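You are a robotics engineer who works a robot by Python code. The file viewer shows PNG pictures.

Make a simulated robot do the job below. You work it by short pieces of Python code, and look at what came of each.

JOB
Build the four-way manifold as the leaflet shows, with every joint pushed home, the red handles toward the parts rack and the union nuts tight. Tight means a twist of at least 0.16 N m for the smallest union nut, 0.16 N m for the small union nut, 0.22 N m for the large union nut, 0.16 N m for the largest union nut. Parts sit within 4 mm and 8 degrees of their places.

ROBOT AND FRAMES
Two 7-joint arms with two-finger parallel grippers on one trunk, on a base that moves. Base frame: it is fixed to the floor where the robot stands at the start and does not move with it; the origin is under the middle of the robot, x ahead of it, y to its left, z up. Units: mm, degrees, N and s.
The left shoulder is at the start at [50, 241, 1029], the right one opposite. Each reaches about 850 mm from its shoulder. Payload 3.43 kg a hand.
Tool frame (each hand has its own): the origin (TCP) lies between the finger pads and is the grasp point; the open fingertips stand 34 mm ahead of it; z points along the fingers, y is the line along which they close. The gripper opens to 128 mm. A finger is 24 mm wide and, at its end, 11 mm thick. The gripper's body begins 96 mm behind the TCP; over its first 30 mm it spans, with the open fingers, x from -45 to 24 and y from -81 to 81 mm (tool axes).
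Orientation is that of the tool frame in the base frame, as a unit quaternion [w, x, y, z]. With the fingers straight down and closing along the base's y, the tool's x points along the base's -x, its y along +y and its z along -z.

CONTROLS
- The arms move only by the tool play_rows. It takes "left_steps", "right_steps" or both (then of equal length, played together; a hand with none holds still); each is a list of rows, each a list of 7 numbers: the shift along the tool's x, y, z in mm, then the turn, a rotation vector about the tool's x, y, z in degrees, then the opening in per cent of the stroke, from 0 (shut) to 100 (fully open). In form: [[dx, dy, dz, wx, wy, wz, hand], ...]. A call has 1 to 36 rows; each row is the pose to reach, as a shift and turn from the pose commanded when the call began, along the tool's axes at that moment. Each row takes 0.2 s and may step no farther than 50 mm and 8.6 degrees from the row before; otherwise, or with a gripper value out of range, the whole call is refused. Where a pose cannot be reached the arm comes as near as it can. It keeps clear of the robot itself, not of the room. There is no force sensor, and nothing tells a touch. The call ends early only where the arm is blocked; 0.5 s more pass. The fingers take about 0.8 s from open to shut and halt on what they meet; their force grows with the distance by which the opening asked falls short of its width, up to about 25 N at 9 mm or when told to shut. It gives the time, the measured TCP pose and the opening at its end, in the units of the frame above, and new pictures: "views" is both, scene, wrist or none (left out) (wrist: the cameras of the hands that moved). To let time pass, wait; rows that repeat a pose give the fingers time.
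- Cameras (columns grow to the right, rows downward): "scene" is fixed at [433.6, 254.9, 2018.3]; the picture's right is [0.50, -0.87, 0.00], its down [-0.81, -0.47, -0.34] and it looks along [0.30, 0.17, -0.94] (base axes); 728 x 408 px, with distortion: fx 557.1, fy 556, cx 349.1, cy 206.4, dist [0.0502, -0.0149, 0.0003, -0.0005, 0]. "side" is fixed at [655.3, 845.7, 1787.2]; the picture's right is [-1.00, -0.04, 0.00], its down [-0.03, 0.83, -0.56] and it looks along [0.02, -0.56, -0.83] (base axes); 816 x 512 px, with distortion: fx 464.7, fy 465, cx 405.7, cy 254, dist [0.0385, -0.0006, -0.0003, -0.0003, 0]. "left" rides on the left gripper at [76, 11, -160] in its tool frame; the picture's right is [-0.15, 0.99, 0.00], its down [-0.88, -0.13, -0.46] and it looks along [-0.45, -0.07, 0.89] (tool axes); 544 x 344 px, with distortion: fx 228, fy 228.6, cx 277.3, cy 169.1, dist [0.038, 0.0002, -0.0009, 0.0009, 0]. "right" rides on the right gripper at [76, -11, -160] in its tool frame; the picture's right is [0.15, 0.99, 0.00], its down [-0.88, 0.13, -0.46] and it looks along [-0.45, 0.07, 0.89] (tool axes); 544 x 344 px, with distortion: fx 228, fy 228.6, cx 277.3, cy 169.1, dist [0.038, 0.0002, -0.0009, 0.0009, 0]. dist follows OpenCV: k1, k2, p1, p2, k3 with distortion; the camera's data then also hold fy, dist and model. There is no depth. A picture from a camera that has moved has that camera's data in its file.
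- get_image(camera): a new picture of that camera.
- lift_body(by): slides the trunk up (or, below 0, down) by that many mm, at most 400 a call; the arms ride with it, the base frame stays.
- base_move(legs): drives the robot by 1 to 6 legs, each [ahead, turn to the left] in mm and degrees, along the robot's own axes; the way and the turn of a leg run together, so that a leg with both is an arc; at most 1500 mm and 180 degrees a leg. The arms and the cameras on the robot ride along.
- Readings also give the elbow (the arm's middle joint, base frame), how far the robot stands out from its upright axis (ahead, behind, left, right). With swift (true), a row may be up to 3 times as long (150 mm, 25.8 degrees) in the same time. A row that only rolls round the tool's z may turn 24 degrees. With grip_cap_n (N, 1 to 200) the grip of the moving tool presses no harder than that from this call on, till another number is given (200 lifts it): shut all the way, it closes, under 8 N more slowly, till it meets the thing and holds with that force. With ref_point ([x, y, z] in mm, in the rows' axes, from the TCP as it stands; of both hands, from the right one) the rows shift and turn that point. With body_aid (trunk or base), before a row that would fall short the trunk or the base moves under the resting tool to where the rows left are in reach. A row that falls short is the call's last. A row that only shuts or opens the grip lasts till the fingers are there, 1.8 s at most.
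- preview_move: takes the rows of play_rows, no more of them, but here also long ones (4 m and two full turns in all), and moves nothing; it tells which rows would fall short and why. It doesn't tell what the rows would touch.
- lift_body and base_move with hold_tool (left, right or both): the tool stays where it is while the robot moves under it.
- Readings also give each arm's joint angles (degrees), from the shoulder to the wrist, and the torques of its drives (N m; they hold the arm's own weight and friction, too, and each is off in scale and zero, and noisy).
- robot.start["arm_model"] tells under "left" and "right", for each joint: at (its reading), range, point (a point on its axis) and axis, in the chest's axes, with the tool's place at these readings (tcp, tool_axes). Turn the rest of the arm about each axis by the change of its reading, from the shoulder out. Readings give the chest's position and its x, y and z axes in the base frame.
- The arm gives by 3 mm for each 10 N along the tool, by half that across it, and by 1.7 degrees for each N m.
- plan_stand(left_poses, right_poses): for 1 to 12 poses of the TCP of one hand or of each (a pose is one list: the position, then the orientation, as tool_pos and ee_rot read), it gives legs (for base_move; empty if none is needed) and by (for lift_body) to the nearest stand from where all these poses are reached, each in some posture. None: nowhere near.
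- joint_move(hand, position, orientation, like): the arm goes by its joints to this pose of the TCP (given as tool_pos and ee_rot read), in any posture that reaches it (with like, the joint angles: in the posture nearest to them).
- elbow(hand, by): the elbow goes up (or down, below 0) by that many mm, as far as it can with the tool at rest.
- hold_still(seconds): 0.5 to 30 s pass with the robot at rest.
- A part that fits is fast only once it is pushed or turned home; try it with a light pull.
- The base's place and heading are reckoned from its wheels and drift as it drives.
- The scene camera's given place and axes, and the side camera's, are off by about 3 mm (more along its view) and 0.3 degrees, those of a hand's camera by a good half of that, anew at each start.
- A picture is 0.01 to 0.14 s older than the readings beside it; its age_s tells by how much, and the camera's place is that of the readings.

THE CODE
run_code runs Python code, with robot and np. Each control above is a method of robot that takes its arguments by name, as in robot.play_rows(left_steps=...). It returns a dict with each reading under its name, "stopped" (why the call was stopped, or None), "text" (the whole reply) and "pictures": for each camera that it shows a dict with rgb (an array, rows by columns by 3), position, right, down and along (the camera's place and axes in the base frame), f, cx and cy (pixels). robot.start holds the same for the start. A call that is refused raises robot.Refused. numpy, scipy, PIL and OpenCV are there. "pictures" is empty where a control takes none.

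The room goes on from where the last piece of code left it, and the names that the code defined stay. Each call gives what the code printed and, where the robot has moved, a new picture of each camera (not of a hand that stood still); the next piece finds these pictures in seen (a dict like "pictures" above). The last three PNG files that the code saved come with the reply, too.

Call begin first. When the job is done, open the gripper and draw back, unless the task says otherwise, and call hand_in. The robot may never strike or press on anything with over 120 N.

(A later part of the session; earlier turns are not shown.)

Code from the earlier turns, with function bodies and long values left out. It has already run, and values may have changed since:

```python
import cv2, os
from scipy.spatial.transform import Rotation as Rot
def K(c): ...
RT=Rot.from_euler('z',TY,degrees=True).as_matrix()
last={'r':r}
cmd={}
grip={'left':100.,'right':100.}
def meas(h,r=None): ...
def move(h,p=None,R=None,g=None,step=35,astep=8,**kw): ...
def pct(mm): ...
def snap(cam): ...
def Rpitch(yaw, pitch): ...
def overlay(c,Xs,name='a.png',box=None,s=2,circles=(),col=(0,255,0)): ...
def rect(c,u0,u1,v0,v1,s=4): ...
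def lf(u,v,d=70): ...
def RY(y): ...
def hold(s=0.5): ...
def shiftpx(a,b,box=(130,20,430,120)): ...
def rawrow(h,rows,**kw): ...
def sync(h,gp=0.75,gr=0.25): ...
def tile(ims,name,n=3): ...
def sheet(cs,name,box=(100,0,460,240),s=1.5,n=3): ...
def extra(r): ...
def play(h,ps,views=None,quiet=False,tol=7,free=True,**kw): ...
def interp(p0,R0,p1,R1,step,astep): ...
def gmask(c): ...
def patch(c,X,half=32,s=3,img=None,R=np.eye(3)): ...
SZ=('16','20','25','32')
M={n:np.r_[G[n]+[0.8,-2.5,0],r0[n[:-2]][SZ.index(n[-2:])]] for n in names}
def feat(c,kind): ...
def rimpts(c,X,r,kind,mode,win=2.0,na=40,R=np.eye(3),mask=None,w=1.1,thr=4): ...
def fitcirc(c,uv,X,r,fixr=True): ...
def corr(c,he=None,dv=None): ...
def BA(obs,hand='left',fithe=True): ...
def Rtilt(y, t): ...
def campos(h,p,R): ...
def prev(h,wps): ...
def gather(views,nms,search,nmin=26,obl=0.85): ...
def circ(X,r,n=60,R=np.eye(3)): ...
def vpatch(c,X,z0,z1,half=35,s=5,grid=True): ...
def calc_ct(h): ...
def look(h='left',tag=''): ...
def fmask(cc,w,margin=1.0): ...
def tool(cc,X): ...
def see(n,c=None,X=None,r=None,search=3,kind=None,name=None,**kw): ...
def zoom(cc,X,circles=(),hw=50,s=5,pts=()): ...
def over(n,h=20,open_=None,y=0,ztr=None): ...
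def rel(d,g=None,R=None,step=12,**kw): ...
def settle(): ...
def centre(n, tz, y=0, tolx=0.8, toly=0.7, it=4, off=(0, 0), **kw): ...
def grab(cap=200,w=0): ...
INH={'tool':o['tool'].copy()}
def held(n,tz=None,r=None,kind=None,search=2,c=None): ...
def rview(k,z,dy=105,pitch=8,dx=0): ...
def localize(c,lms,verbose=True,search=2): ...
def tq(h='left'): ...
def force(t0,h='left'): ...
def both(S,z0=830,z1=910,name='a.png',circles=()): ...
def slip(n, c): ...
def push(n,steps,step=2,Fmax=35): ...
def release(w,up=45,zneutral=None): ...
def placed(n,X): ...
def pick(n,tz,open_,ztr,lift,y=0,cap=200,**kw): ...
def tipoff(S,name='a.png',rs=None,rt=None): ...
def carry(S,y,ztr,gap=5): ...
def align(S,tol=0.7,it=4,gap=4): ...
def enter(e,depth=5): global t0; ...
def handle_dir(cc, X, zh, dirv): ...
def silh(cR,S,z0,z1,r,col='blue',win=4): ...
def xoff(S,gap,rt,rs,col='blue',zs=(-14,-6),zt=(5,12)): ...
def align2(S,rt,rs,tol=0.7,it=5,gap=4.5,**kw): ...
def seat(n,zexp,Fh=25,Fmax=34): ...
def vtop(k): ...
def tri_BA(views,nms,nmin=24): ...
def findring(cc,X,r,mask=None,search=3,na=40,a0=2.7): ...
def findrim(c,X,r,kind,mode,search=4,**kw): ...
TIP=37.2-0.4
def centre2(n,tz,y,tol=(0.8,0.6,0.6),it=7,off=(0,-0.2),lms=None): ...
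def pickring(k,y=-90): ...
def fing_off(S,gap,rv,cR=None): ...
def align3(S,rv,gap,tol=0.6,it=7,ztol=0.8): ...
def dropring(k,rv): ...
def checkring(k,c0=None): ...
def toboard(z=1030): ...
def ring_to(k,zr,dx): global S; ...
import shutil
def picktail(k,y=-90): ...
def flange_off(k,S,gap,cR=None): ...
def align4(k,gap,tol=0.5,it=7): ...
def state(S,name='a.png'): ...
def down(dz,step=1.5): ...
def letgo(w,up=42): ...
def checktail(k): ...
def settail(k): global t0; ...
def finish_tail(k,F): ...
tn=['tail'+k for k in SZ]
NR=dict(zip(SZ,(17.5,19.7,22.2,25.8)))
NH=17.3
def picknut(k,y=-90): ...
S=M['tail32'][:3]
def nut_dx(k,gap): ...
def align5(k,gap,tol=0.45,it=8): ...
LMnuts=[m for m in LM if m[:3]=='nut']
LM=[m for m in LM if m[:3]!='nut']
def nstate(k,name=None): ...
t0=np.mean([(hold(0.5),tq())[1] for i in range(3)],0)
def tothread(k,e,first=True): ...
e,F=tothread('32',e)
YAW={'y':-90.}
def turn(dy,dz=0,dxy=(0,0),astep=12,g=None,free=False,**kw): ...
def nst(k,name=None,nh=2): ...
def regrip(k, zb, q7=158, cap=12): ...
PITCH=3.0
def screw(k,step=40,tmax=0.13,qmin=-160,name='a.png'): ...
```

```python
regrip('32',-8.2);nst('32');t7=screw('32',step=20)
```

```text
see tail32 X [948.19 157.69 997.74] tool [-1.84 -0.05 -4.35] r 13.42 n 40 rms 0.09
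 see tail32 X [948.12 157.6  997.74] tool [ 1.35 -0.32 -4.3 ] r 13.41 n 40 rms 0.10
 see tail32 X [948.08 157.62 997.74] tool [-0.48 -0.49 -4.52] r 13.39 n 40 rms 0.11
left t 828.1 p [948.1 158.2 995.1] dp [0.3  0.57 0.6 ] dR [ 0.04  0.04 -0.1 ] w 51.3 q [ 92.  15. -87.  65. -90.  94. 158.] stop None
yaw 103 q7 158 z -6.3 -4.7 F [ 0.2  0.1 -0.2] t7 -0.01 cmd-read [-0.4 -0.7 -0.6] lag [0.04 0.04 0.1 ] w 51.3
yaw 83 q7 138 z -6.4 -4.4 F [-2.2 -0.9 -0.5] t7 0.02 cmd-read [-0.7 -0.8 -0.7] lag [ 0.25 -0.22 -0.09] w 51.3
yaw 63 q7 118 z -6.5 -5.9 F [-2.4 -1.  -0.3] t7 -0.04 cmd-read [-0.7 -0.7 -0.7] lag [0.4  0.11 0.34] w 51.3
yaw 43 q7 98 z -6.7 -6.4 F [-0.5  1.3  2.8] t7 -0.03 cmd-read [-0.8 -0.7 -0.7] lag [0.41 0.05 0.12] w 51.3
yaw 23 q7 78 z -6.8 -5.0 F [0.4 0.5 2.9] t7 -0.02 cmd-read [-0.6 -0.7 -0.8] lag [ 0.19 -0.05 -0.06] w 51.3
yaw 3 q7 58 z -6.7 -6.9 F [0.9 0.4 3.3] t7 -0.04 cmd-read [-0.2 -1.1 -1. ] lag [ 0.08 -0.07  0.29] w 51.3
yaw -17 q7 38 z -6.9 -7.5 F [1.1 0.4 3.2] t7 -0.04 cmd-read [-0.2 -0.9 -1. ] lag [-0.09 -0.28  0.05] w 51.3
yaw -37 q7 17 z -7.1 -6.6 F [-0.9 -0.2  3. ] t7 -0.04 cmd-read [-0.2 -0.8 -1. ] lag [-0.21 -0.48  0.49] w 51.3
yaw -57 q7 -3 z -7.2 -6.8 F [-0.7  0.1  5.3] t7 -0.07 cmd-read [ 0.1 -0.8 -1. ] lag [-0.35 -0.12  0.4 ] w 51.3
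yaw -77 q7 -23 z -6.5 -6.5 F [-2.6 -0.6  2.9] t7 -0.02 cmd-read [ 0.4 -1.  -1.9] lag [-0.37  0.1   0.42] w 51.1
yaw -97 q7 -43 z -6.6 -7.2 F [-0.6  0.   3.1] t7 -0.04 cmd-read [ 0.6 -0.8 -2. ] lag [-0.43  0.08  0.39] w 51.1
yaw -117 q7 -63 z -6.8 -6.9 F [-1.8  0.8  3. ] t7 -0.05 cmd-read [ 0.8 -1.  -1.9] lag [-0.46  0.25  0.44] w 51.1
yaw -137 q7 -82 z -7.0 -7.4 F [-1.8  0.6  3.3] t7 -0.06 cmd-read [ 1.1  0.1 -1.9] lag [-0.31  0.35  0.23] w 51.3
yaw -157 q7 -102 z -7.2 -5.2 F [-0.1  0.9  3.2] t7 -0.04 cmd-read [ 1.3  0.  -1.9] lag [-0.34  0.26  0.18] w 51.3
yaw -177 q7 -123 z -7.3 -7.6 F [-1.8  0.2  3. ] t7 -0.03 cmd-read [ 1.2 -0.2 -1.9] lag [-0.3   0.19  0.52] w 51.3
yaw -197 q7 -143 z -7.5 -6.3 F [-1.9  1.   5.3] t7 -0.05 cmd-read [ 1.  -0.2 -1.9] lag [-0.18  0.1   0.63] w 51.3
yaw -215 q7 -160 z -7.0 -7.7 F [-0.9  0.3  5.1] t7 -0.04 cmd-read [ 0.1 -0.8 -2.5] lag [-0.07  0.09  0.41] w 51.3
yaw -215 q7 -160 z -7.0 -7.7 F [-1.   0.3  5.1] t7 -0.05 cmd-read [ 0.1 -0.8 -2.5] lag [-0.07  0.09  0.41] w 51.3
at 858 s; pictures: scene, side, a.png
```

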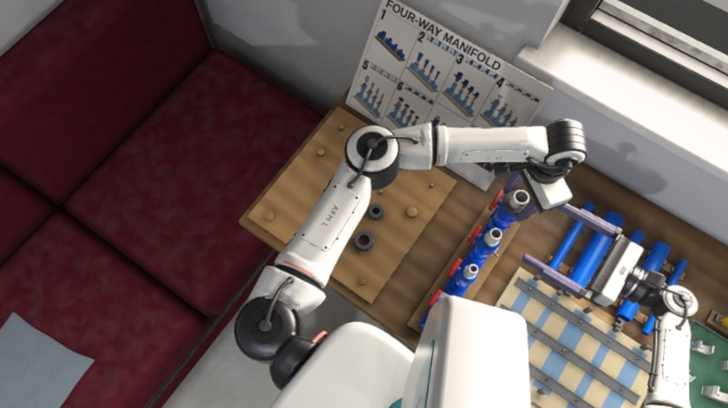

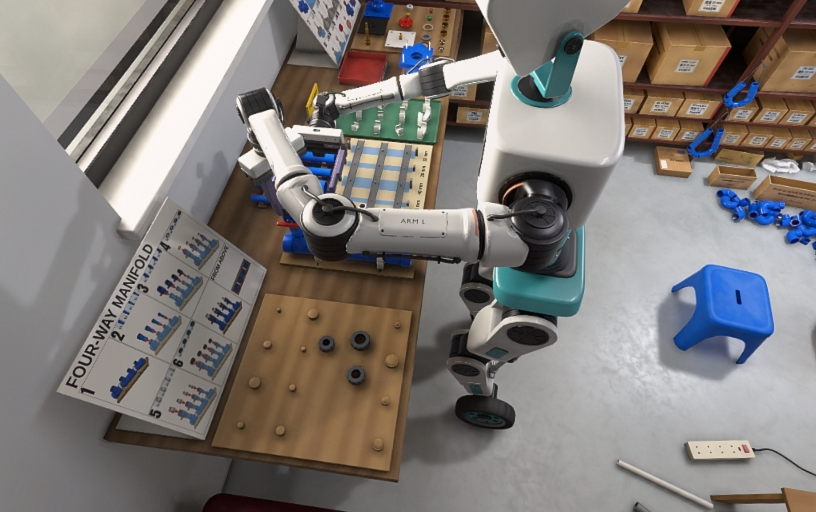

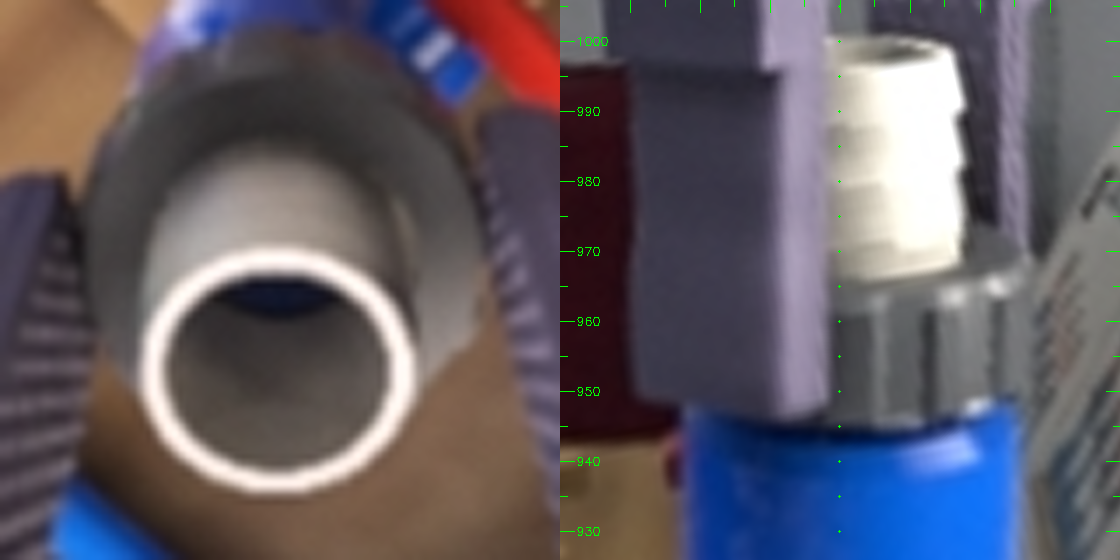

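```python
regrip('32',-10.7);nst('32');t7=screw('32',step=20)
```

```text
see tail32 X [948.16 157.83 997.74] tool [ 1.5   0.29 -4.26] r 13.49 n 40 rms 0.08
 see tail32 X [948.19 157.89 997.74] tool [ 0.21 -0.23 -7.45] r 13.49 n 40 rms 0.07
left t 867.2 p [947.3 157.5 990.6] dp [-0.02  0.1  -0.08] dR [-0.   -0.   -0.22] w 52.0 q [ 90.  15. -86.  66. -92.  94. 159.] stop None
yaw 103 q7 159 z -10.4 -9.2 F [ 0.7  0.1 -0.2] t7 -0.01 cmd-read [ 0.  -0.1  0.1] lag [-0.   -0.    0.22] w 52.0
yaw 83 q7 139 z -10.5 -8.7 F [-2.3 -0.8 -0.8] t7 0.02 cmd-read [-0.1 -0.2  0. ] lag [ 0.23 -0.11 -0.31] w 52.0
yaw 63 q7 119 z -10.6 -9.0 F [ 0.2  0.1 -3.8] t7 0.03 cmd-read [ 0.2 -0.2 -0.1] lag [ 0.26  0.01 -0.23] w 52.0
yaw 43 q7 99 z -9.9 -10.6 F [-0.4 -0.2 -3.9] t7 0.04 cmd-read [-0.3  0.1 -0.9] lag [ 0.22 -0.29 -0.14] w 52.0
yaw 23 q7 79 z -10.1 -9.7 F [-0.7  0.  -4. ] t7 0.04 cmd-read [-0.2  0.1 -0.9] lag [ 0.15 -0.21 -0.26] w 52.0
yaw 3 q7 59 z -10.2 -11.1 F [-2.4 -0.5 -0.8] t7 -0.01 cmd-read [-0.2 -0.2 -1. ] lag [-0.12 -0.11  0.1 ] w 52.0
yaw -17 q7 39 z -10.3 -9.6 F [0.8 0.4 2.9] t7 0.03 cmd-read [-0.1 -0.3 -1. ] lag [-0.25 -0.07 -0.06] w 52.0
yaw -37 q7 19 z -8.9 -9.4 F [ 0.3  0.2 -0.3] t7 0.01 cmd-read [ 0.7 -0.7 -2.6] lag [-0.26 -0.02  0.02] w 52.0
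yaw -57 q7 -1 z -9.0 -10.2 F [ 0.6  0.5 -0.5] t7 0.05 cmd-read [ 1.  -0.7 -2.7] lag [-0.2   0.12 -0.23] w 52.0
yaw -77 q7 -22 z -9.2 -9.6 F [-2.  -0.5  2.8] t7 0.02 cmd-read [ 0.8 -0.9 -2.6] lag [-0.24 -0.1   0.22] w 52.0
yaw -97 q7 -42 z -9.3 -12.3 F [-1.5 -1.   2.7] t7 -0.00 cmd-read [ 0.6 -0.9 -2.7] lag [-0.16  0.02 -0.06] w 52.0
yaw -117 q7 -61 z -11.4 -11.1 F [-0.4  1.   2.9] t7 -0.05 cmd-read [-0.7 -1.2 -0.8] lag [-0.16  0.04  0.03] w 52.0
yaw -137 q7 -82 z -11.5 -11.0 F [-2.2  0.6  2.7] t7 -0.06 cmd-read [-1.2 -1.3 -0.8] lag [-0.22  0.29  0.22] w 52.0
yaw -157 q7 -101 z -11.7 -11.1 F [0.8 0.1 3. ] t7 0.04 cmd-read [-0.9 -1.2 -0.8] lag [-0.02  0.11  0.21] w 52.0
yaw -177 q7 -121 z -11.8 -11.6 F [0.9 0.6 3.3] t7 -0.03 cmd-read [-0.9 -0.9 -0.9] lag [-0.11  0.   -0.13] w 52.0
yaw -197 q7 -141 z -11.9 -11.0 F [1.1 0.2 3.1] t7 -0.09 cmd-read [-0.8 -0.9 -0.9] lag [-0.22  0.04 -0.06] w 52.0
yaw -216 q7 -160 z -11.8 -11.4 F [1.2 0.1 3.1] t7 -0.35 cmd-read [ 1.4  0.3 -1.2] lag [-0.25 -0.03 -0.68] w 52.0
yaw -216 q7 -160 z -11.8 -11.4 F [1.2 0.2 3.1] t7 -0.36 cmd-read [ 1.4  0.3 -1.2] lag [-0.25 -0.03 -0.68] w 52.0
at 898 s; pictures: scene, left, side, a.png
```

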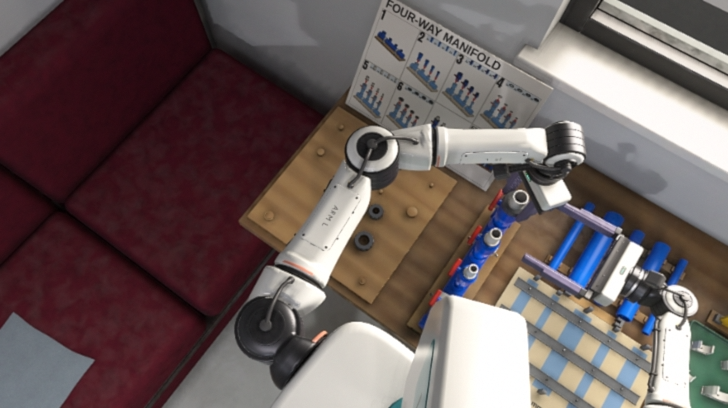

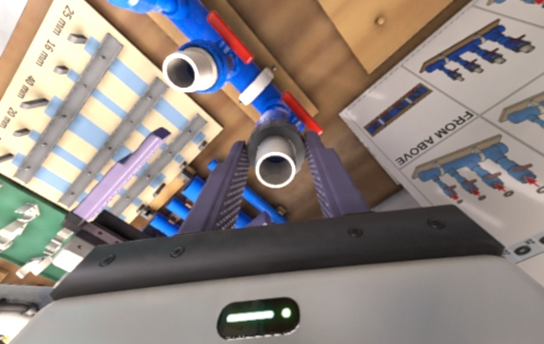

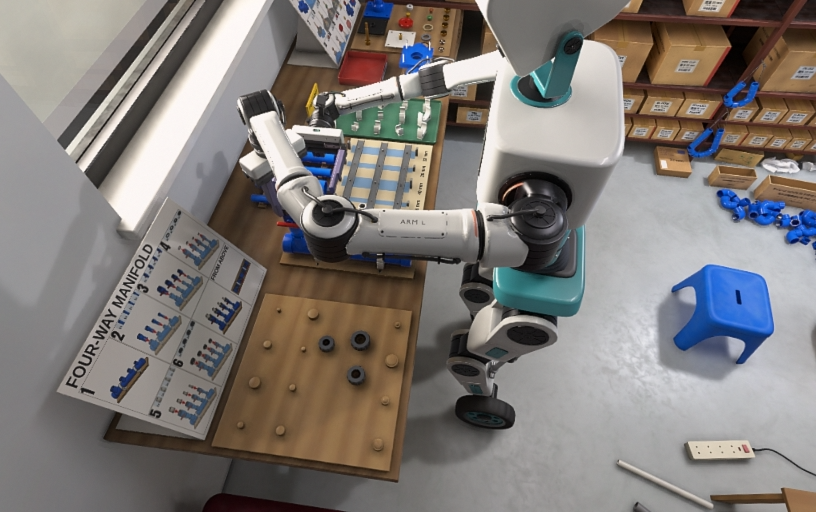

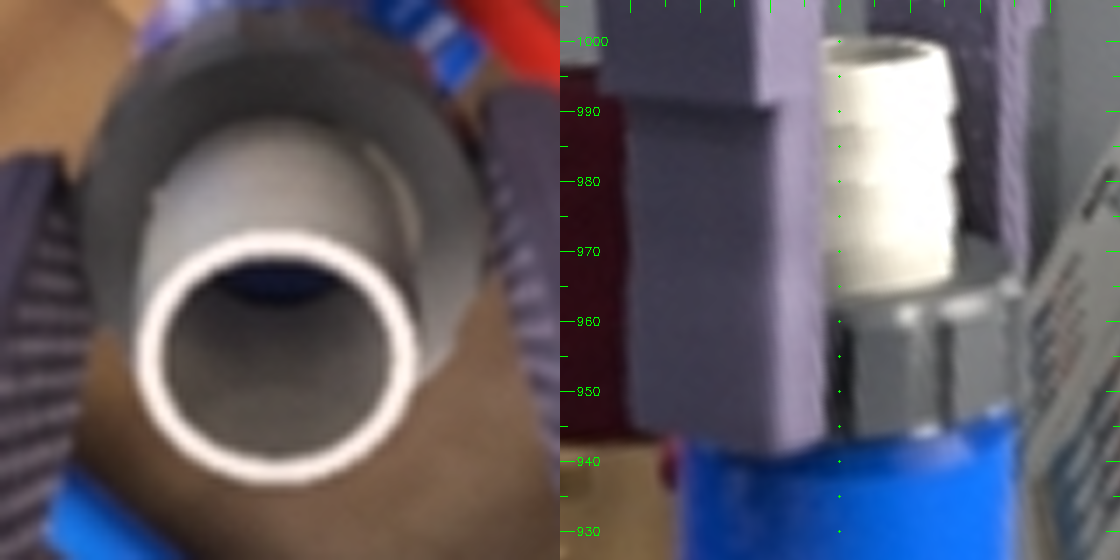

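```python
turn(-3,astep=1.5);nst('32',nh=3)
def letnut(k):
    pm=meas('left')[0];p=cmd['left'][0].copy();p[2]=pm[2]
    play('left',[(p,cmd['left'][1],pct(2*NR[k]+15))]*3,quiet=True,tol=10);settle();INH.clear()
    rel([0,0,55],step=10,quiet=True);settle()
    dy=-90-YAW['y']
    if abs(dy)>1: turn(dy,astep=22,free=True)
    move('left',np.r_[M['val'+k][:2]+[0,55],M['tail'+k][2]+55],RY(-90),100,quiet=True);YAW['y']=-90.;settle()
def handles(name='a.png'):
    c=look();cc=localize(c,tn,False);out=[]
    for k,dz in zip(SZ,(29,31,34,37)):
        V=M['val'+k][:3]
        if np.linalg.norm((V-cc['position'])[:2])<120:
            h=handle_dir(cc,V,V[2]-dz,RT[:,1]);print(k,'handle',None if h is None else (round(h[0],1),round(h[1],1),(RT[:2,:2].T@h[2]).round(1)))
    return cc
letnut('32');cc=handles();cR=look('right');V=M['val32'][:3]
tile([cv2.resize(patch(cc,V-[0,0,37],50,6)[0],(560,560)),vpatch(corr(cR),V,V[2]-35,V[2]+45-1/7,40-1/14,7)],'a.png',2)
```

```text
yaw -219 q7 -163 z -11.8 -12.2 F [-1.6 -0.5  2.8] t7 -0.37 cmd-read [ 1.   0.2 -1.2] lag [-0.06  0.15 -0.49] w 52.0
25 handle (np.float64(88.7), np.float64(48.8), array([ 0.4, 32.5]))
32 handle (np.float64(90.6), np.float64(55.4), array([ 0.3, 36.3]))
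at 907 s; pictures: scene, left, side, a.png
```

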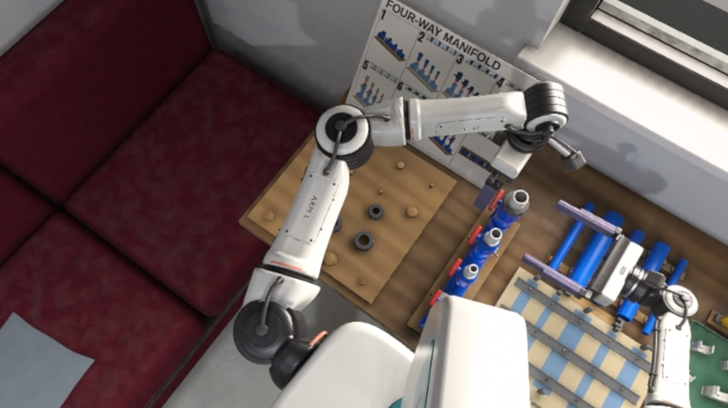

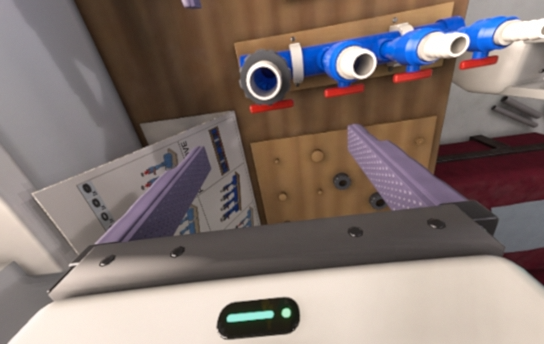

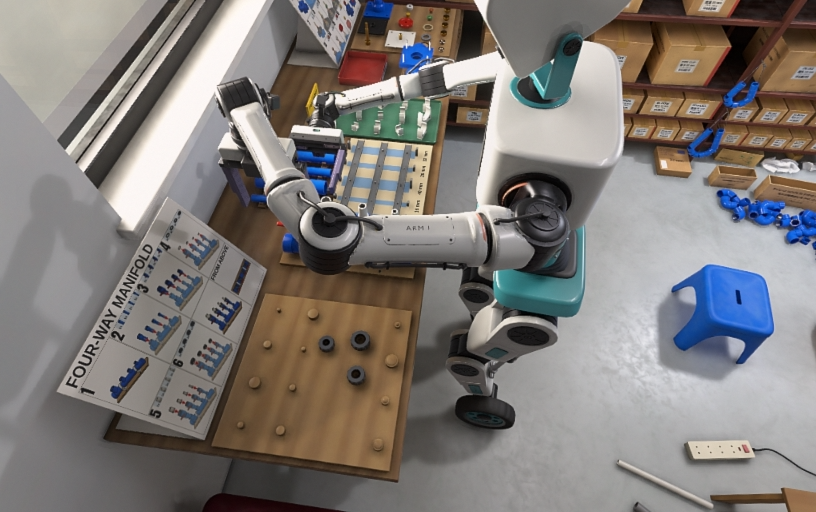

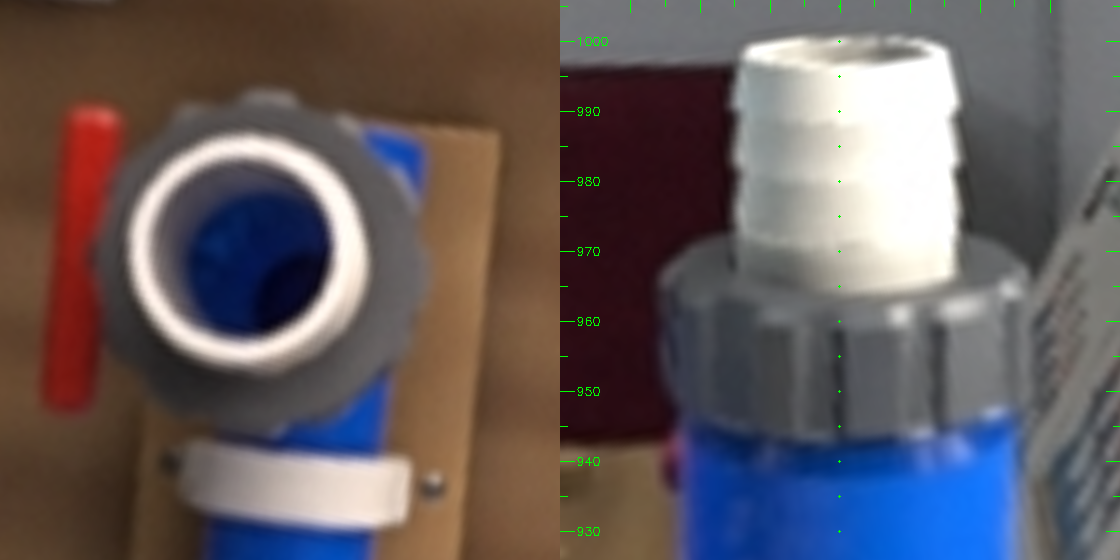

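```python
def nut_to(k,zr,dx):
    global LM,S,t0
    LM=LM+LMnuts;toboard(1060);o=picknut(k)
    LMnuts[:]=[m for m in LM if m[:3]=='nut'];LM=[m for m in LM if m[:3]!='nut']
    rview(k,zr,dx=dx,pitch=5)
    S=M['tail'+k][:3];carry(S,-90,1062,gap=7);YAW['y']=-90.
    align5(k,4,tol=1.0);e=align5(k,-7);tipoff(S,rs=M['tail'+k][3],rt=NR[k]);return e
e=nut_to('25',935,0)
```

```text
left t 912.1 p [774.5 408.6 839.1] dp [-1.15  0.58 -2.34] dR [-0.08  0.08 -0.01] w 99.6 q [  76.   70. -102.  123. -108.   72.  -29.] stop None
 see nut25 X [775.7  407.99 782.44] tool [ 1.36 -1.78 58.82] r 12.87 n 40 rms 0.13
 see nut25 X [775.64 407.99 782.44] tool [ 0.04 -0.2  23.57] r 12.97 n 40 rms 0.13
left t 915.9 p [775.5 407.6 805.2] dp [-0.07  0.19  0.25] dR [-0.12  0.13 -0.01] w 44.0 q [  72.   67. -103.  119. -112.   68.  -28.] stop None
 see nut25 X [775.69 407.37 782.44] tool [ 0.1  -0.26 23.15] r 12.98 n 40 rms 0.13
left t 918.1 p [775.9 408.  875.3] dp [0.33 0.59 0.35] dR [-0.12  0.13 -0.01] w 44.0 q [  79.   71.  -97.  125. -103.   78.  -30.] stop None
 see nut25 X [778.71 409.14 852.29] tool [-0.81 -0.76 23.57] r 12.91 n 26 rms 0.21
right t 919.7 p [849.3  61.9 931.6] dp [ 1.03 -1.27 -3.4 ] dR [ 0.   -0.08 -0.18] w 128.2 q [ 42.  34. -57.  73. -38.  64. -98.] stop None
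left t 923.5 p [ 860.   168.2 1036.2] dp [1.38 0.49 1.32] dR [-0.15  0.17 -0.01] w 44.0 q [ 99.  24. -90.  91. -82.  94. -18.] stop None
 loc [ 0.38  0.08 -0.61  0.01 -0.03 -0.03] [('tail32', 40), ('tail20', 40), ('tail16', 40)]
tip-socket [1.73 0.69 7.6 ]
 fingers [-23.31  11.7   32.65  11.49] tail [ 2.46 12.08  9.76] dx 1.61
 e [1.66 0.69 7.6 ]
 loc [-0.04  0.65  0.36  0.   -0.02  0.02] [('tail32', 39), ('tail20', 39), ('tail16', 40)]
tip-socket [-0.36 -0.77  3.89]
 fingers [-25.38  11.93  31.15  12.1 ] tail [ 2.45 12.09  8.84] dx -0.16
 e [-0.24 -0.77  3.89]
 loc [-0.04  0.65  0.35  0.   -0.02  0.02] [('tail32', 39), ('tail20', 39), ('tail16', 40)]
tip-socket [-0.36 -0.77  3.88]
 fingers [-25.45  12.06  31.19  12.12] tail [ 2.45 12.09  8.78] dx -0.18
 e [-0.25 -0.77  3.88]
 loc [-0.32 -0.55 -0.97 -0.01 -0.03  0.02] [('tail32', 38), ('tail20', 40), ('tail16', 40)]
tip-socket [-0.49  0.08 -7.31]
 fingers [-25.48  12.32  30.65  12.54] tail [ 2.5  12.28  8.92] dx -0.52
 e [-0.5   0.08 -7.31]
 loc [-0.44  0.87  0.39  0.01  0.    0.  ] [('tail32', 39), ('tail20', 40), ('tail16', 40)]
tip-socket [ 0.06 -0.8  -7.41]
 fingers [-24.93  11.85  31.53  12.19] tail [ 2.47 12.28  8.48] dx 0.23
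 e [ 0.16 -0.8  -7.41]
 loc [-0.38  0.94  0.39  0.01  0.    0.  ] [('tail32', 39), ('tail20', 40), ('tail16', 40)]
tip-socket [ 0.08 -0.73 -7.4 ]
 fingers [-24.97  12.12  31.29  12.78] tail [ 2.48 12.28  9.02] dx 0.08
 e [ 0.08 -0.73 -7.4 ]
 loc [-0.41 -0.06 -0.12 -0.01 -0.03  0.07] [('tail32', 39), ('tail20', 40), ('tail16', 40)]
tip-socket [-0.33  0.86 -7.36]
 fingers [-25.2   11.96  30.72  11.94] tail [ 2.47 12.29  8.62] dx -0.31
 e [-0.32  0.86 -7.36]
 loc [ 0.57  0.17 -0.28  0.01 -0.05 -0.07] [('tail32', 39), ('tail20', 40), ('tail16', 40)]
tip-socket [ 0.61  0.92 -6.03]
 fingers [-24.52  12.14  31.51  12.7 ] tail [ 2.46 12.29  8.62] dx 0.43
 e [ 0.5   0.92 -6.03]
 loc [-0.2  -1.38 -1.6  -0.    0.   -0.05] [('tail32', 40), ('tail20', 40), ('tail16', 40)]
tip-socket [-0.63  0.11 -7.49]
 fingers [-25.54  11.98  30.5   12.19] tail [ 2.48 12.28  8.55] dx -0.60
 e [-0.61  0.11 -7.49]
 loc [ 0.59  0.19 -0.94  0.   -0.06 -0.05] [('tail32', 38), ('tail20', 40), ('tail16', 40)]
tip-socket [ 0.67 -0.26 -7.55]
 fingers [-24.47  12.16  31.86  12.35] tail [ 2.47 12.28  8.7 ] dx 0.62
 e [ 0.64 -0.26 -7.55]
 loc [ 0.61  0.19 -0.99  0.   -0.06 -0.04] [('tail32', 39), ('tail20', 40), ('tail16', 40)]
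tip-socket [ 0.69 -0.26 -7.6 ]
at 933 s; pictures: scene, right, left, side, b.png, a.png
```

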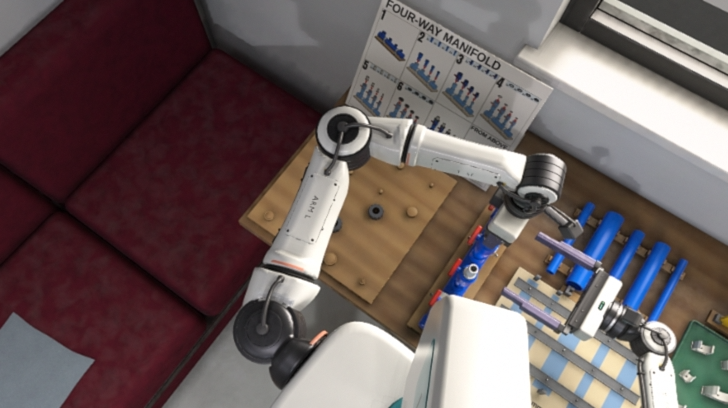

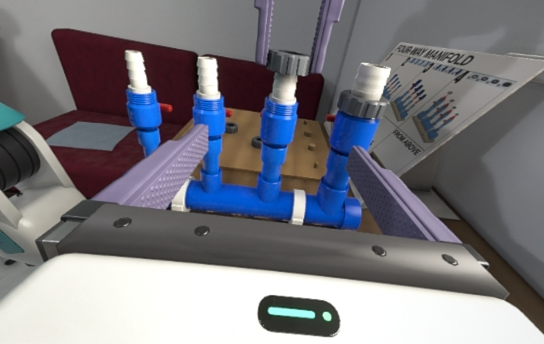

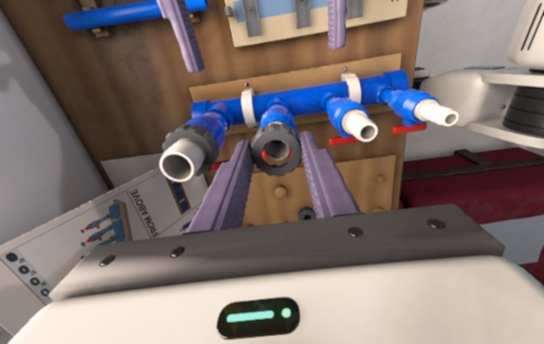

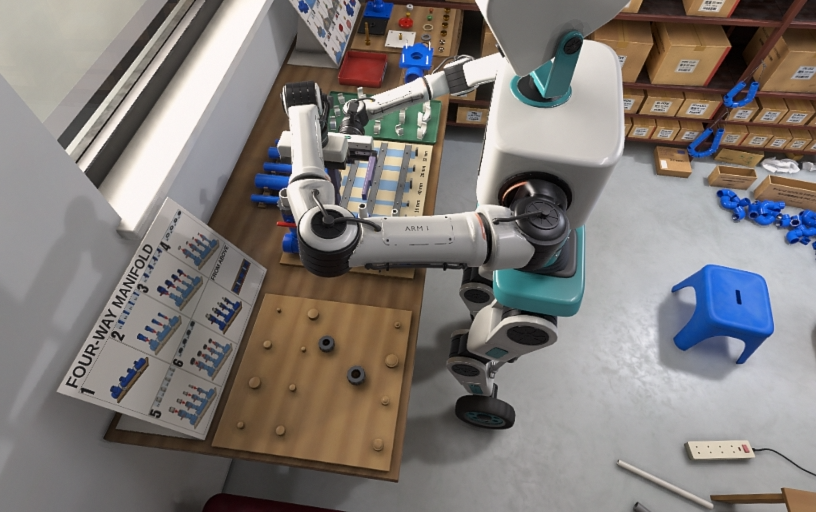

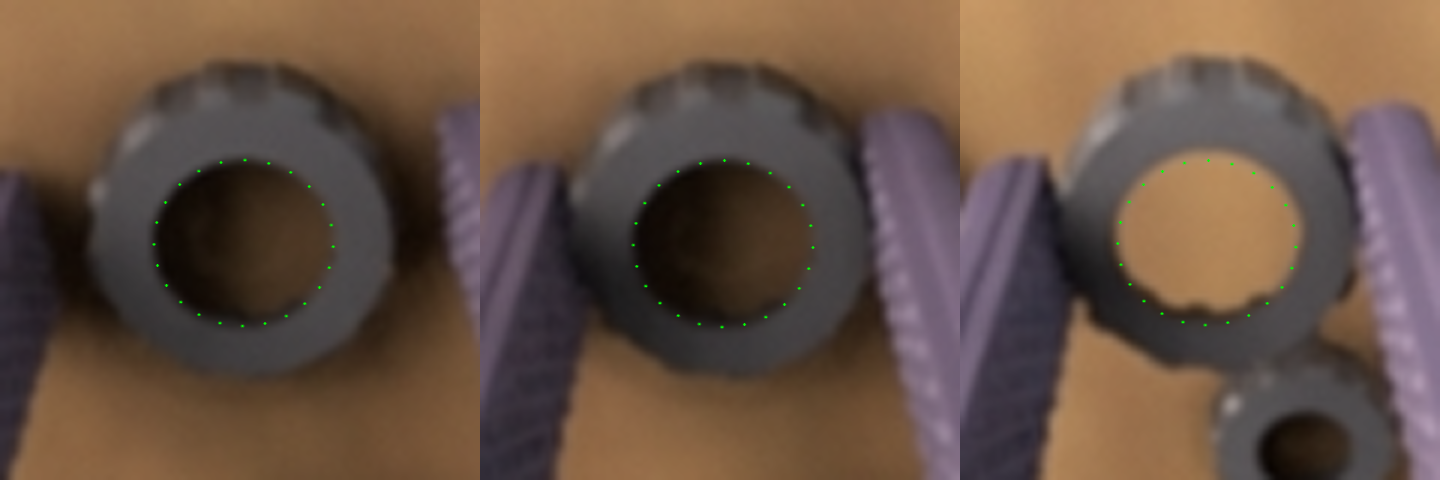

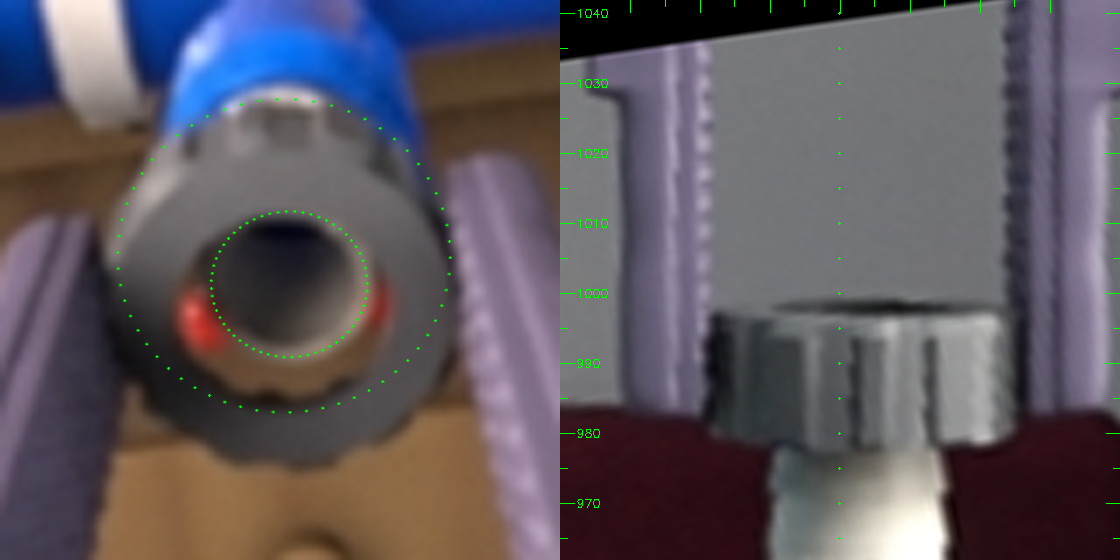

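```python
def slide(k,e):
    global t0
    t0=np.mean([(hold(0.5),tq())[1] for i in range(3)],0)
    rel(-np.r_[e[:2],0]*0.8+[0,0,-11],step=1.5,free=False,quiet=True);hold(0.5);e,F=nstate(k,'b.png');assert F[2]<3
    rel(-RT@np.r_[e[:2],0]*0.7+[0,0,-11],step=1.5,free=False,quiet=True);hold(0.5);e,F=nstate(k);assert F[2]<3
    e,F=tothread(k,e);shutil.copy('a.png','c.png');return e,F
def start(k,cap):
    q=last['r']['left_joint angles'][6];tot=q+160;n=int(np.ceil(tot/40))
    for i in range(n):
        turn(-tot/n,dz=-0.6*PITCH*tot/n/360,grip_cap_n=cap);F,t7=nst(k,'a.png' if i==n-1 else None)
        assert abs(t7)<0.2
    return tot
e,F=slide('25',e);assert -6.5<e[2]<-3
z0=e[2];tot=start('25',16)
```

```text
nut bottom: xy from tail, z over lip [-0.51 -0.07 18.53] F [ 0.18 -0.29 -0.44] t7 0.01 cmd-read [0.54 1.21 0.08]
nut bottom: xy from tail, z over lip [-0.39 -0.29  8.32] F [ 0.28 -0.72 -1.01] t7 0.01 cmd-read [ 2.7   0.53 -0.22]
nut bottom: xy from tail, z over lip [ 1.08 -0.11 -0.65] F [ 0.59 -0.05 -0.42] t7 0.01 cmd-read [-0.76  0.98  0.46]
nut bottom: xy from tail, z over lip [ 0.33 -0.71 -2.11] F [0.62 0.02 0.  ] t7 0.01 cmd-read [1.64 1.38 0.96]
nut bottom: xy from tail, z over lip [ 0.02 -0.42 -3.12] F [0.55 0.42 1.76] t7 0.07 cmd-read [ 0.84  1.18 -1.54]
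nut bottom: xy from tail, z over lip [-0.17 -0.22 -5.29] F [-0.74  1.59  1.9 ] t7 0.04 cmd-read [1.34 1.78 0.26]
nut bottom: xy from tail, z over lip [-0.2  -0.23 -5.3 ] F [-1.11  2.8   4.43] t7 0.03 cmd-read [ 1.34  1.78 -1.64]
nut bottom: xy from tail, z over lip [-0.2  -0.23 -5.29] F [-1.11  2.8   4.43] t7 0.03 cmd-read [ 1.34  1.78 -1.64]
yaw -126 q7 -53 z -6.4 -5.3 F [-1.2  0.4  2.5] t7 -0.02 cmd-read [ 1.3  1.6 -1.5] lag [ 0.02 -0.19 -0.19] w 43.8
yaw -162 q7 -89 z -5.4 -5.3 F [-2.1  1.4  4.6] t7 -0.05 cmd-read [ 0.5  2.  -2.7] lag [-0.1  -0.17  0.02] w 43.8
yaw -197 q7 -124 z -5.6 -5.4 F [-1.5 -1.   2.6] t7 0.04 cmd-read [ 0.6  1.9 -2.7] lag [ 0.02 -0.24  0.19] w 43.8
yaw -233 q7 -160 z -5.9 -5.7 F [-1.4  0.1  7.4] t7 -0.02 cmd-read [ 0.8  1.8 -2.6] lag [-0.05 -0.18 -0.36] w 43.8
at 953 s; pictures: scene, left, side, b.png, c.png, a.png
```

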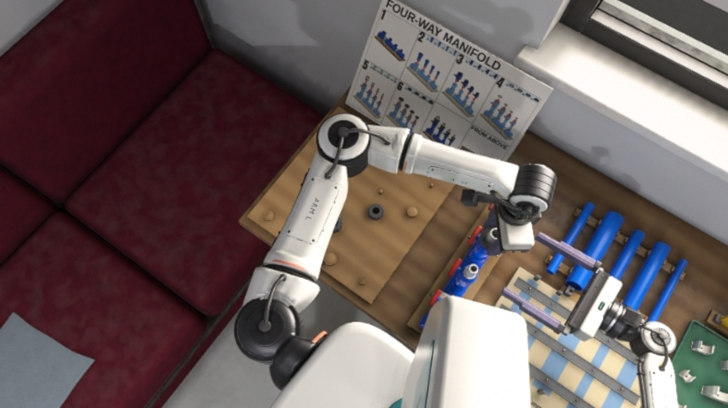

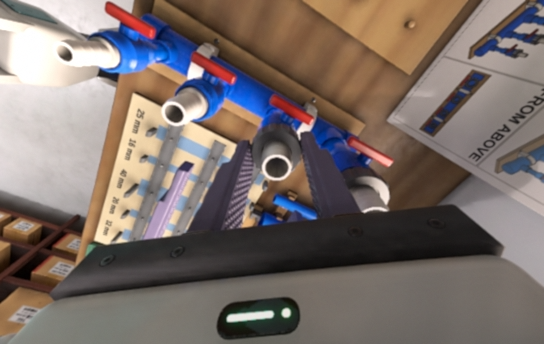

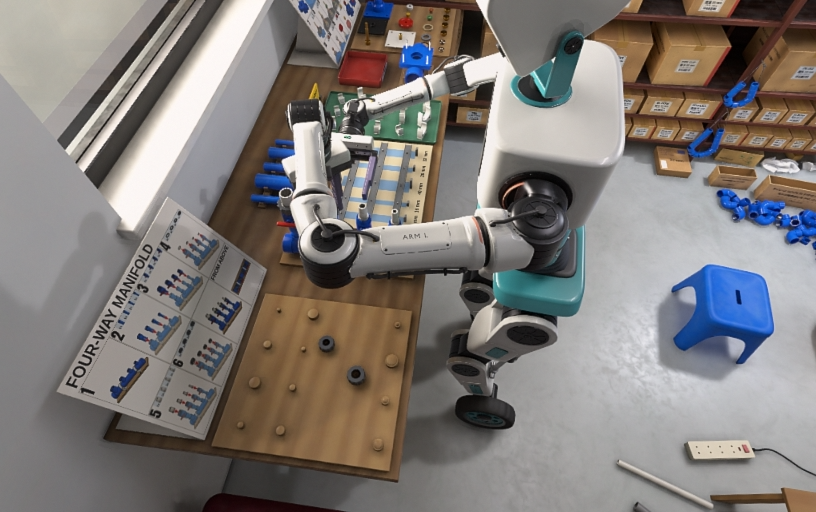

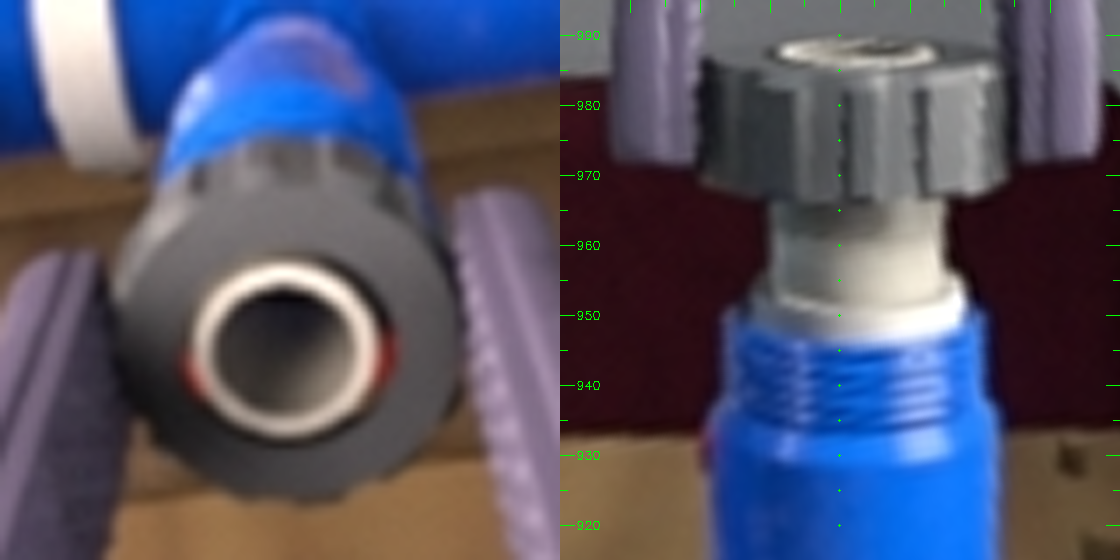

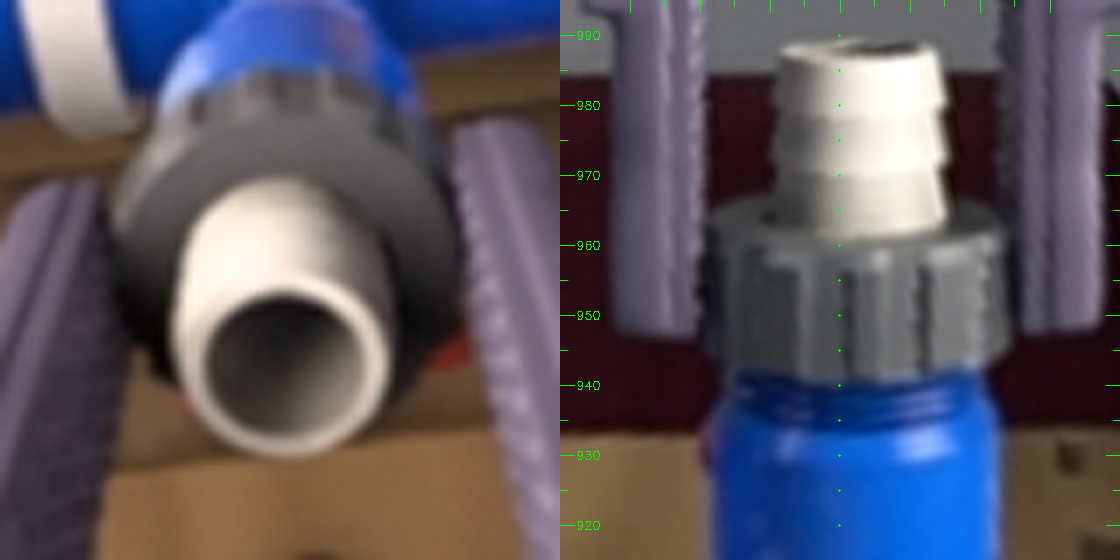

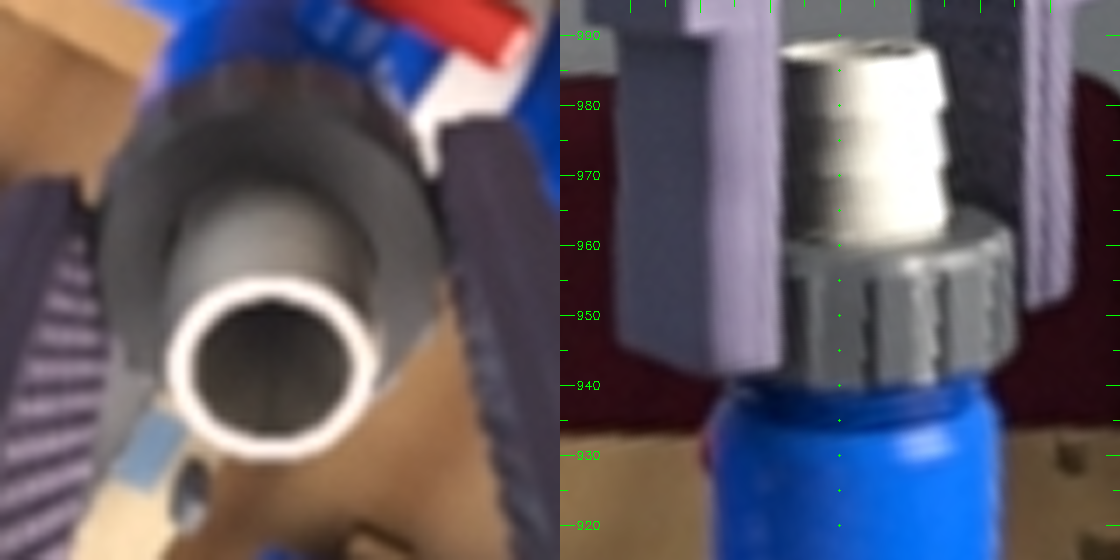

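```python
def rundown(k,zb,tot,cap,tstop=0.16):
    for s in range(4):
        regrip(k,zb,cap=cap);q=last['r']['left_joint angles'][6]
        t7=screw(k,step=45 if tot<620 else 15,tmax=tstop)
        dq=q-last['r']['left_joint angles'][6];tot+=dq;zb-=2.7*dq/360;print('== total',tot,'zb',zb,'t7',t7)
        if abs(t7)>tstop: break
    return zb,tot,t7
zb,tot,t7=rundown('25',-6.2,tot,16)
```

```text
see tail25 X [859.06 167.49 987.01] tool [-1.86 -1.35 -1.39] r 10.04 n 40 rms 0.08
 see tail25 X [859.07 167.5  987.01] tool [ 0.29 -0.46 -2.45] r 10.04 n 40 rms 0.08
left t 962.7 p [858.7 166.2 985. ] dp [-0.22  0.07  0.05] dR [-0.04  0.04  0.04] w 45.1 q [ 98.  24. -96.  92. -83.  86. 157.] stop None
yaw 40 q7 112 z -6.1 -4.7 F [-4.1  1.4  2.3] t7 -0.01 cmd-read [ 0.2 -0.1 -0.1] lag [ 0.14 -0.13  0.15] w 45.1
yaw -5 q7 67 z -6.3 -7.2 F [-1.5  2.1  2.9] t7 -0.04 cmd-read [ 0.  -0.3 -0.3] lag [-0.18 -0.25  0.33] w 45.1
yaw -50 q7 22 z -6.4 -6.8 F [-2.5 -0.4  2.6] t7 0.07 cmd-read [ 1.  -0.9 -0.6] lag [-0.36  0.17 -0.12] w 45.1
yaw -95 q7 -22 z -6.8 -7.0 F [ 0.6  0.3 -0.2] t7 0.06 cmd-read [ 1.5 -0.8 -0.5] lag [-0.21 -0.1  -0.04] w 45.1
yaw -140 q7 -68 z -7.0 -7.2 F [-0.   1.8  2.7] t7 -0.03 cmd-read [ 1.6 -1.5 -0.7] lag [-0.39  0.18  0.15] w 45.1
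yaw -185 q7 -112 z -7.2 -6.7 F [-0.7  1.7 -0.6] t7 0.07 cmd-read [ 1.6 -1.4 -0.9] lag [-0.18  0.06 -0.01] w 45.1
yaw -230 q7 -157 z -7.5 -7.4 F [ 0.7 -0.3  2.5] t7 0.05 cmd-read [ 1.9 -1.2 -1. ] lag [ 0.06 -0.01  0.03] w 45.1
yaw -230 q7 -157 z -8.4 -7.4 F [ 0.7 -0.2  2.7] t7 0.05 cmd-read [ 1.3 -0.1 -0.1] lag [ 0.06 -0.01  0.03] w 45.1
== total 457.5 zb -8.55875 t7 0.04666666666666667
 see tail25 X [858.97 167.14 987.01] tool [-1.21 -1.53 -5.85] r 10.04 n 40 rms 0.08
 see tail25 X [858.93 167.14 987.01] tool [-0.25 -0.36 -4.41] r 10.03 n 40 rms 0.08
left t 987.2 p [857.6 166.5 983.5] dp [-0.36 -0.15  0.23] dR [ 0.1  -0.07 -0.16] w 44.3 q [ 99.  23. -97.  92. -82.  86. 158.] stop None
yaw 40 q7 113 z -8.0 -8.7 F [-2.8  1.6 -0.1] t7 -0.02 cmd-read [ 0.4  0.  -0.3] lag [ 0.06 -0.11  0.15] w 43.9
yaw -5 q7 67 z -8.3 -8.4 F [-3.5  2.3  2.1] t7 -0.02 cmd-read [ 0.1  0.  -0.4] lag [-0.01 -0.36  0.34] w 43.9
yaw -50 q7 22 z -10.1 -9.8 F [-0.7  2.1  2.7] t7 -0.02 cmd-read [-0.4 -0.2  1. ] lag [-0.16 -0.33  0.14] w 43.9
yaw -95 q7 -22 z -9.9 -8.8 F [-0.1  0.3  2.7] t7 0.05 cmd-read [ 0.7 -1.   0.5] lag [-0.34  0.01  0.32] w 43.9
yaw -140 q7 -67 z -10.3 -9.7 F [-1.4  0.9  3.1] t7 -0.03 cmd-read [ 0.7 -1.1  0.5] lag [-0.42  0.12 -0.1 ] w 43.9
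yaw -185 q7 -112 z -9.7 -8.9 F [-1.6 -0.6  2.4] t7 -0.01 cmd-read [-0.4  0.4 -0.5] lag [-0.11  0.26  0.34] w 43.9
yaw -230 q7 -157 z -10.0 -9.4 F [-2.3  0.5  3.3] t7 -0.02 cmd-read [-0.7  0.5 -0.6] lag [ 0.16  0.33 -0.12] w 43.9
yaw -230 q7 -157 z -10.0 -9.4 F [-2.3  0.5  3.2] t7 -0.03 cmd-read [-0.7  0.5 -0.6] lag [ 0.16  0.33 -0.12] w 43.9
== total 772.1 zb -10.91825 t7 -0.018333333333333333
 see tail25 X [859.11 167.26 987.01] tool [-2.07  0.25 -6.93] r 10.06 n 40 rms 0.07
 see tail25 X [859.1  167.27 987.01] tool [-0.49 -0.45 -6.88] r 10.05 n 40 rms 0.06
left t 1011.9 p [857.5 167.6 979.4] dp [-1.92  0.65 -0.33] dR [ 0.01 -0.1  -0.11] w 45.2 q [ 96.  24. -95.  93. -85.  87. 158.] stop None
yaw 70 q7 143 z -11.8 -10.0 F [0.1 0.9 2.8] t7 0.02 cmd-read [ 1.9 -0.6  0.3] lag [-0.03 -0.06 -0.12] w 45.2
yaw 55 q7 128 z -11.9 -10.9 F [0.2 1.1 2.9] t7 -0.01 cmd-read [ 1.7 -0.6  0.3] lag [ 0.05 -0.27  0.17] w 45.2
yaw 40 q7 113 z -12.0 -10.1 F [0.6 0.8 2.8] t7 -0.01 cmd-read [ 1.8 -0.5  0.3] lag [-0.06 -0.07  0.23] w 45.2
yaw 25 q7 98 z -12.1 -11.2 F [-2.5  1.9  3. ] t7 -0.00 cmd-read [ 1.5 -0.4  0.2] lag [ 0.08 -0.27 -0.13] w 45.2
yaw 10 q7 83 z -12.2 -11.8 F [0.6 0.6 3.3] t7 -0.02 cmd-read [ 1.8 -0.4  0.2] lag [-0.09  0.05  0.32] w 45.2
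yaw -5 q7 68 z -11.4 -10.4 F [-0.8  0.5  3.2] t7 -0.03 cmd-read [ 1.  -0.3 -0.7] lag [-0.22 -0.16  0.  ] w 45.2
yaw -20 q7 53 z -11.5 -10.8 F [-2.1 -0.7 -0.3] t7 0.03 cmd-read [ 1.1 -0.1 -0.7] lag [-0.36 -0.1   0.22] w 45.2
yaw -35 q7 38 z -11.6 -11.9 F [ 0.  -0.  -0.4] t7 0.02 cmd-read [ 1.5  0.  -0.8] lag [-0.19  0.13  0.16] w 45.2
yaw -50 q7 23 z -11.5 -10.8 F [-1.3  2.  -0.6] t7 -0.02 cmd-read [ 1.1  1.7 -1. ] lag [-0.24 -0.2  -0.16] w 45.2
yaw -65 q7 8 z -11.5 -10.6 F [-2.6  1.5 -0.8] t7 -0.02 cmd-read [ 1.   1.7 -1.1] lag [-0.46 -0.03  0.02] w 45.2
yaw -80 q7 -7 z -11.6 -11.3 F [ 0.2  0.1 -0.5] t7 0.05 cmd-read [ 1.4  1.7 -1.1] lag [-0.22 -0.04  0.1 ] w 45.2
yaw -95 q7 -22 z -11.7 -11.9 F [-2.3 -0.4  2.3] t7 -0.03 cmd-read [ 1.4  1.4 -1.2] lag [-0.39  0.01  0.11] w 45.2
yaw -110 q7 -37 z -11.8 -11.8 F [-2.7 -0.5 -0.3] t7 -0.03 cmd-read [ 1.4  1.2 -1.2] lag [-0.38  0.07  0.14] w 45.2
yaw -125 q7 -52 z -11.5 -12.0 F [-3.1  0.5 -0.1] t7 -0.03 cmd-read [ 1.3 -0.2 -1.6] lag [-0.42 -0.02 -0.08] w 45.2
yaw -140 q7 -67 z -11.6 -10.8 F [-4.6 -0.3  0.3] t7 -0.03 cmd-read [ 1.3 -0.4 -1.6] lag [-0.34  0.18  0.23] w 45.2
yaw -155 q7 -82 z -11.7 -11.4 F [-2.3  0.2  0.2] t7 -0.00 cmd-read [ 0.9 -0.4 -1.7] lag [-0.33  0.35  0.11] w 45.2
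yaw -170 q7 -97 z -11.8 -11.8 F [-2.6  0.1 -0.2] t7 -0.04 cmd-read [ 0.9 -0.6 -1.7] lag [-0.16  0.4   0.32] w 45.2
yaw -185 q7 -112 z -11.9 -11.8 F [-1.9  1.3 -0.1] t7 -0.04 cmd-read [ 0.9 -0.6 -1.7] lag [-0.13  0.07  0.23] w 45.2
yaw -200 q7 -127 z -12.0 -12.5 F [ 0.6  0.3 -0.7] t7 -0.02 cmd-read [ 0.9 -0.5 -1.7] lag [ 0.03  0.18 -0.03] w 45.2
yaw -215 q7 -142 z -12.1 -12.5 F [ 1.1  0.1 -0.5] t7 -0.03 cmd-read [ 0.9 -0.5 -1.8] lag [ 0.21  0.24 -0.09] w 45.2
yaw -230 q7 -157 z -12.1 -12.6 F [ 1.1  0.3 -0.4] t7 -0.06 cmd-read [ 1.3 -0.5 -1.9] lag [ 0.19  0.1  -0.  ] w 45.2
yaw -230 q7 -157 z -12.1 -12.6 F [ 1.1 -0.1 -0.6] t7 -0.05 cmd-read [ 1.3 -0.5 -1.9] lag [ 0.19  0.1  -0.  ] w 45.2
== total 1086.9 zb -13.279250000000001 t7 -0.06333333333333334
 see tail25 X [859.22 167.09 987.01] tool [-2.12 -0.5  -6.87] r 10.03 n 40 rms 0.10
 see tail25 X [859.23 167.09 987.01] tool [ 0.09  0.43 -9.96] r 10.01 n 40 rms 0.08
 see tail25 X [859.18 167.1  987.01] tool [-0.99 -0.66 -8.92] r 10.03 n 40 rms 0.08
 see tail25 X [859.21 167.14 987.01] tool [ 0.51 -0.52 -8.91] r 10.05 n 40 rms 0.05
 see tail25 X [859.23 167.12 987.01] tool [ -0.5   -0.78 -10.16] r 10.02 n 40 rms 0.08
left t 1061.1 p [858.4 167.1 976.2] dp [-1.64  0.66 -0.46] dR [0.3  0.22 0.22] w 44.1 q [ 97.  23. -96.  92. -84.  86. 158.] stop None
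yaw 70 q7 142 z -14.0 -13.1 F [-1.5  1.8 -0.6] t7 -0.16 cmd-read [ 1.3 -0.4  0.4] lag [ 0.48 -0.06 -0.13] w 43.8
yaw 70 q7 142 z -14.0 -13.1 F [-1.5  1.7 -0.7] t7 -0.12 cmd-read [ 1.3 -0.4  0.4] lag [ 0.48 -0.06  0.03] w 43.8
== total 1102.3000000000002 zb -13.394750000000002 t7 -0.16333333333333333
at 1063 s; pictures: scene, left, side, a.png
```

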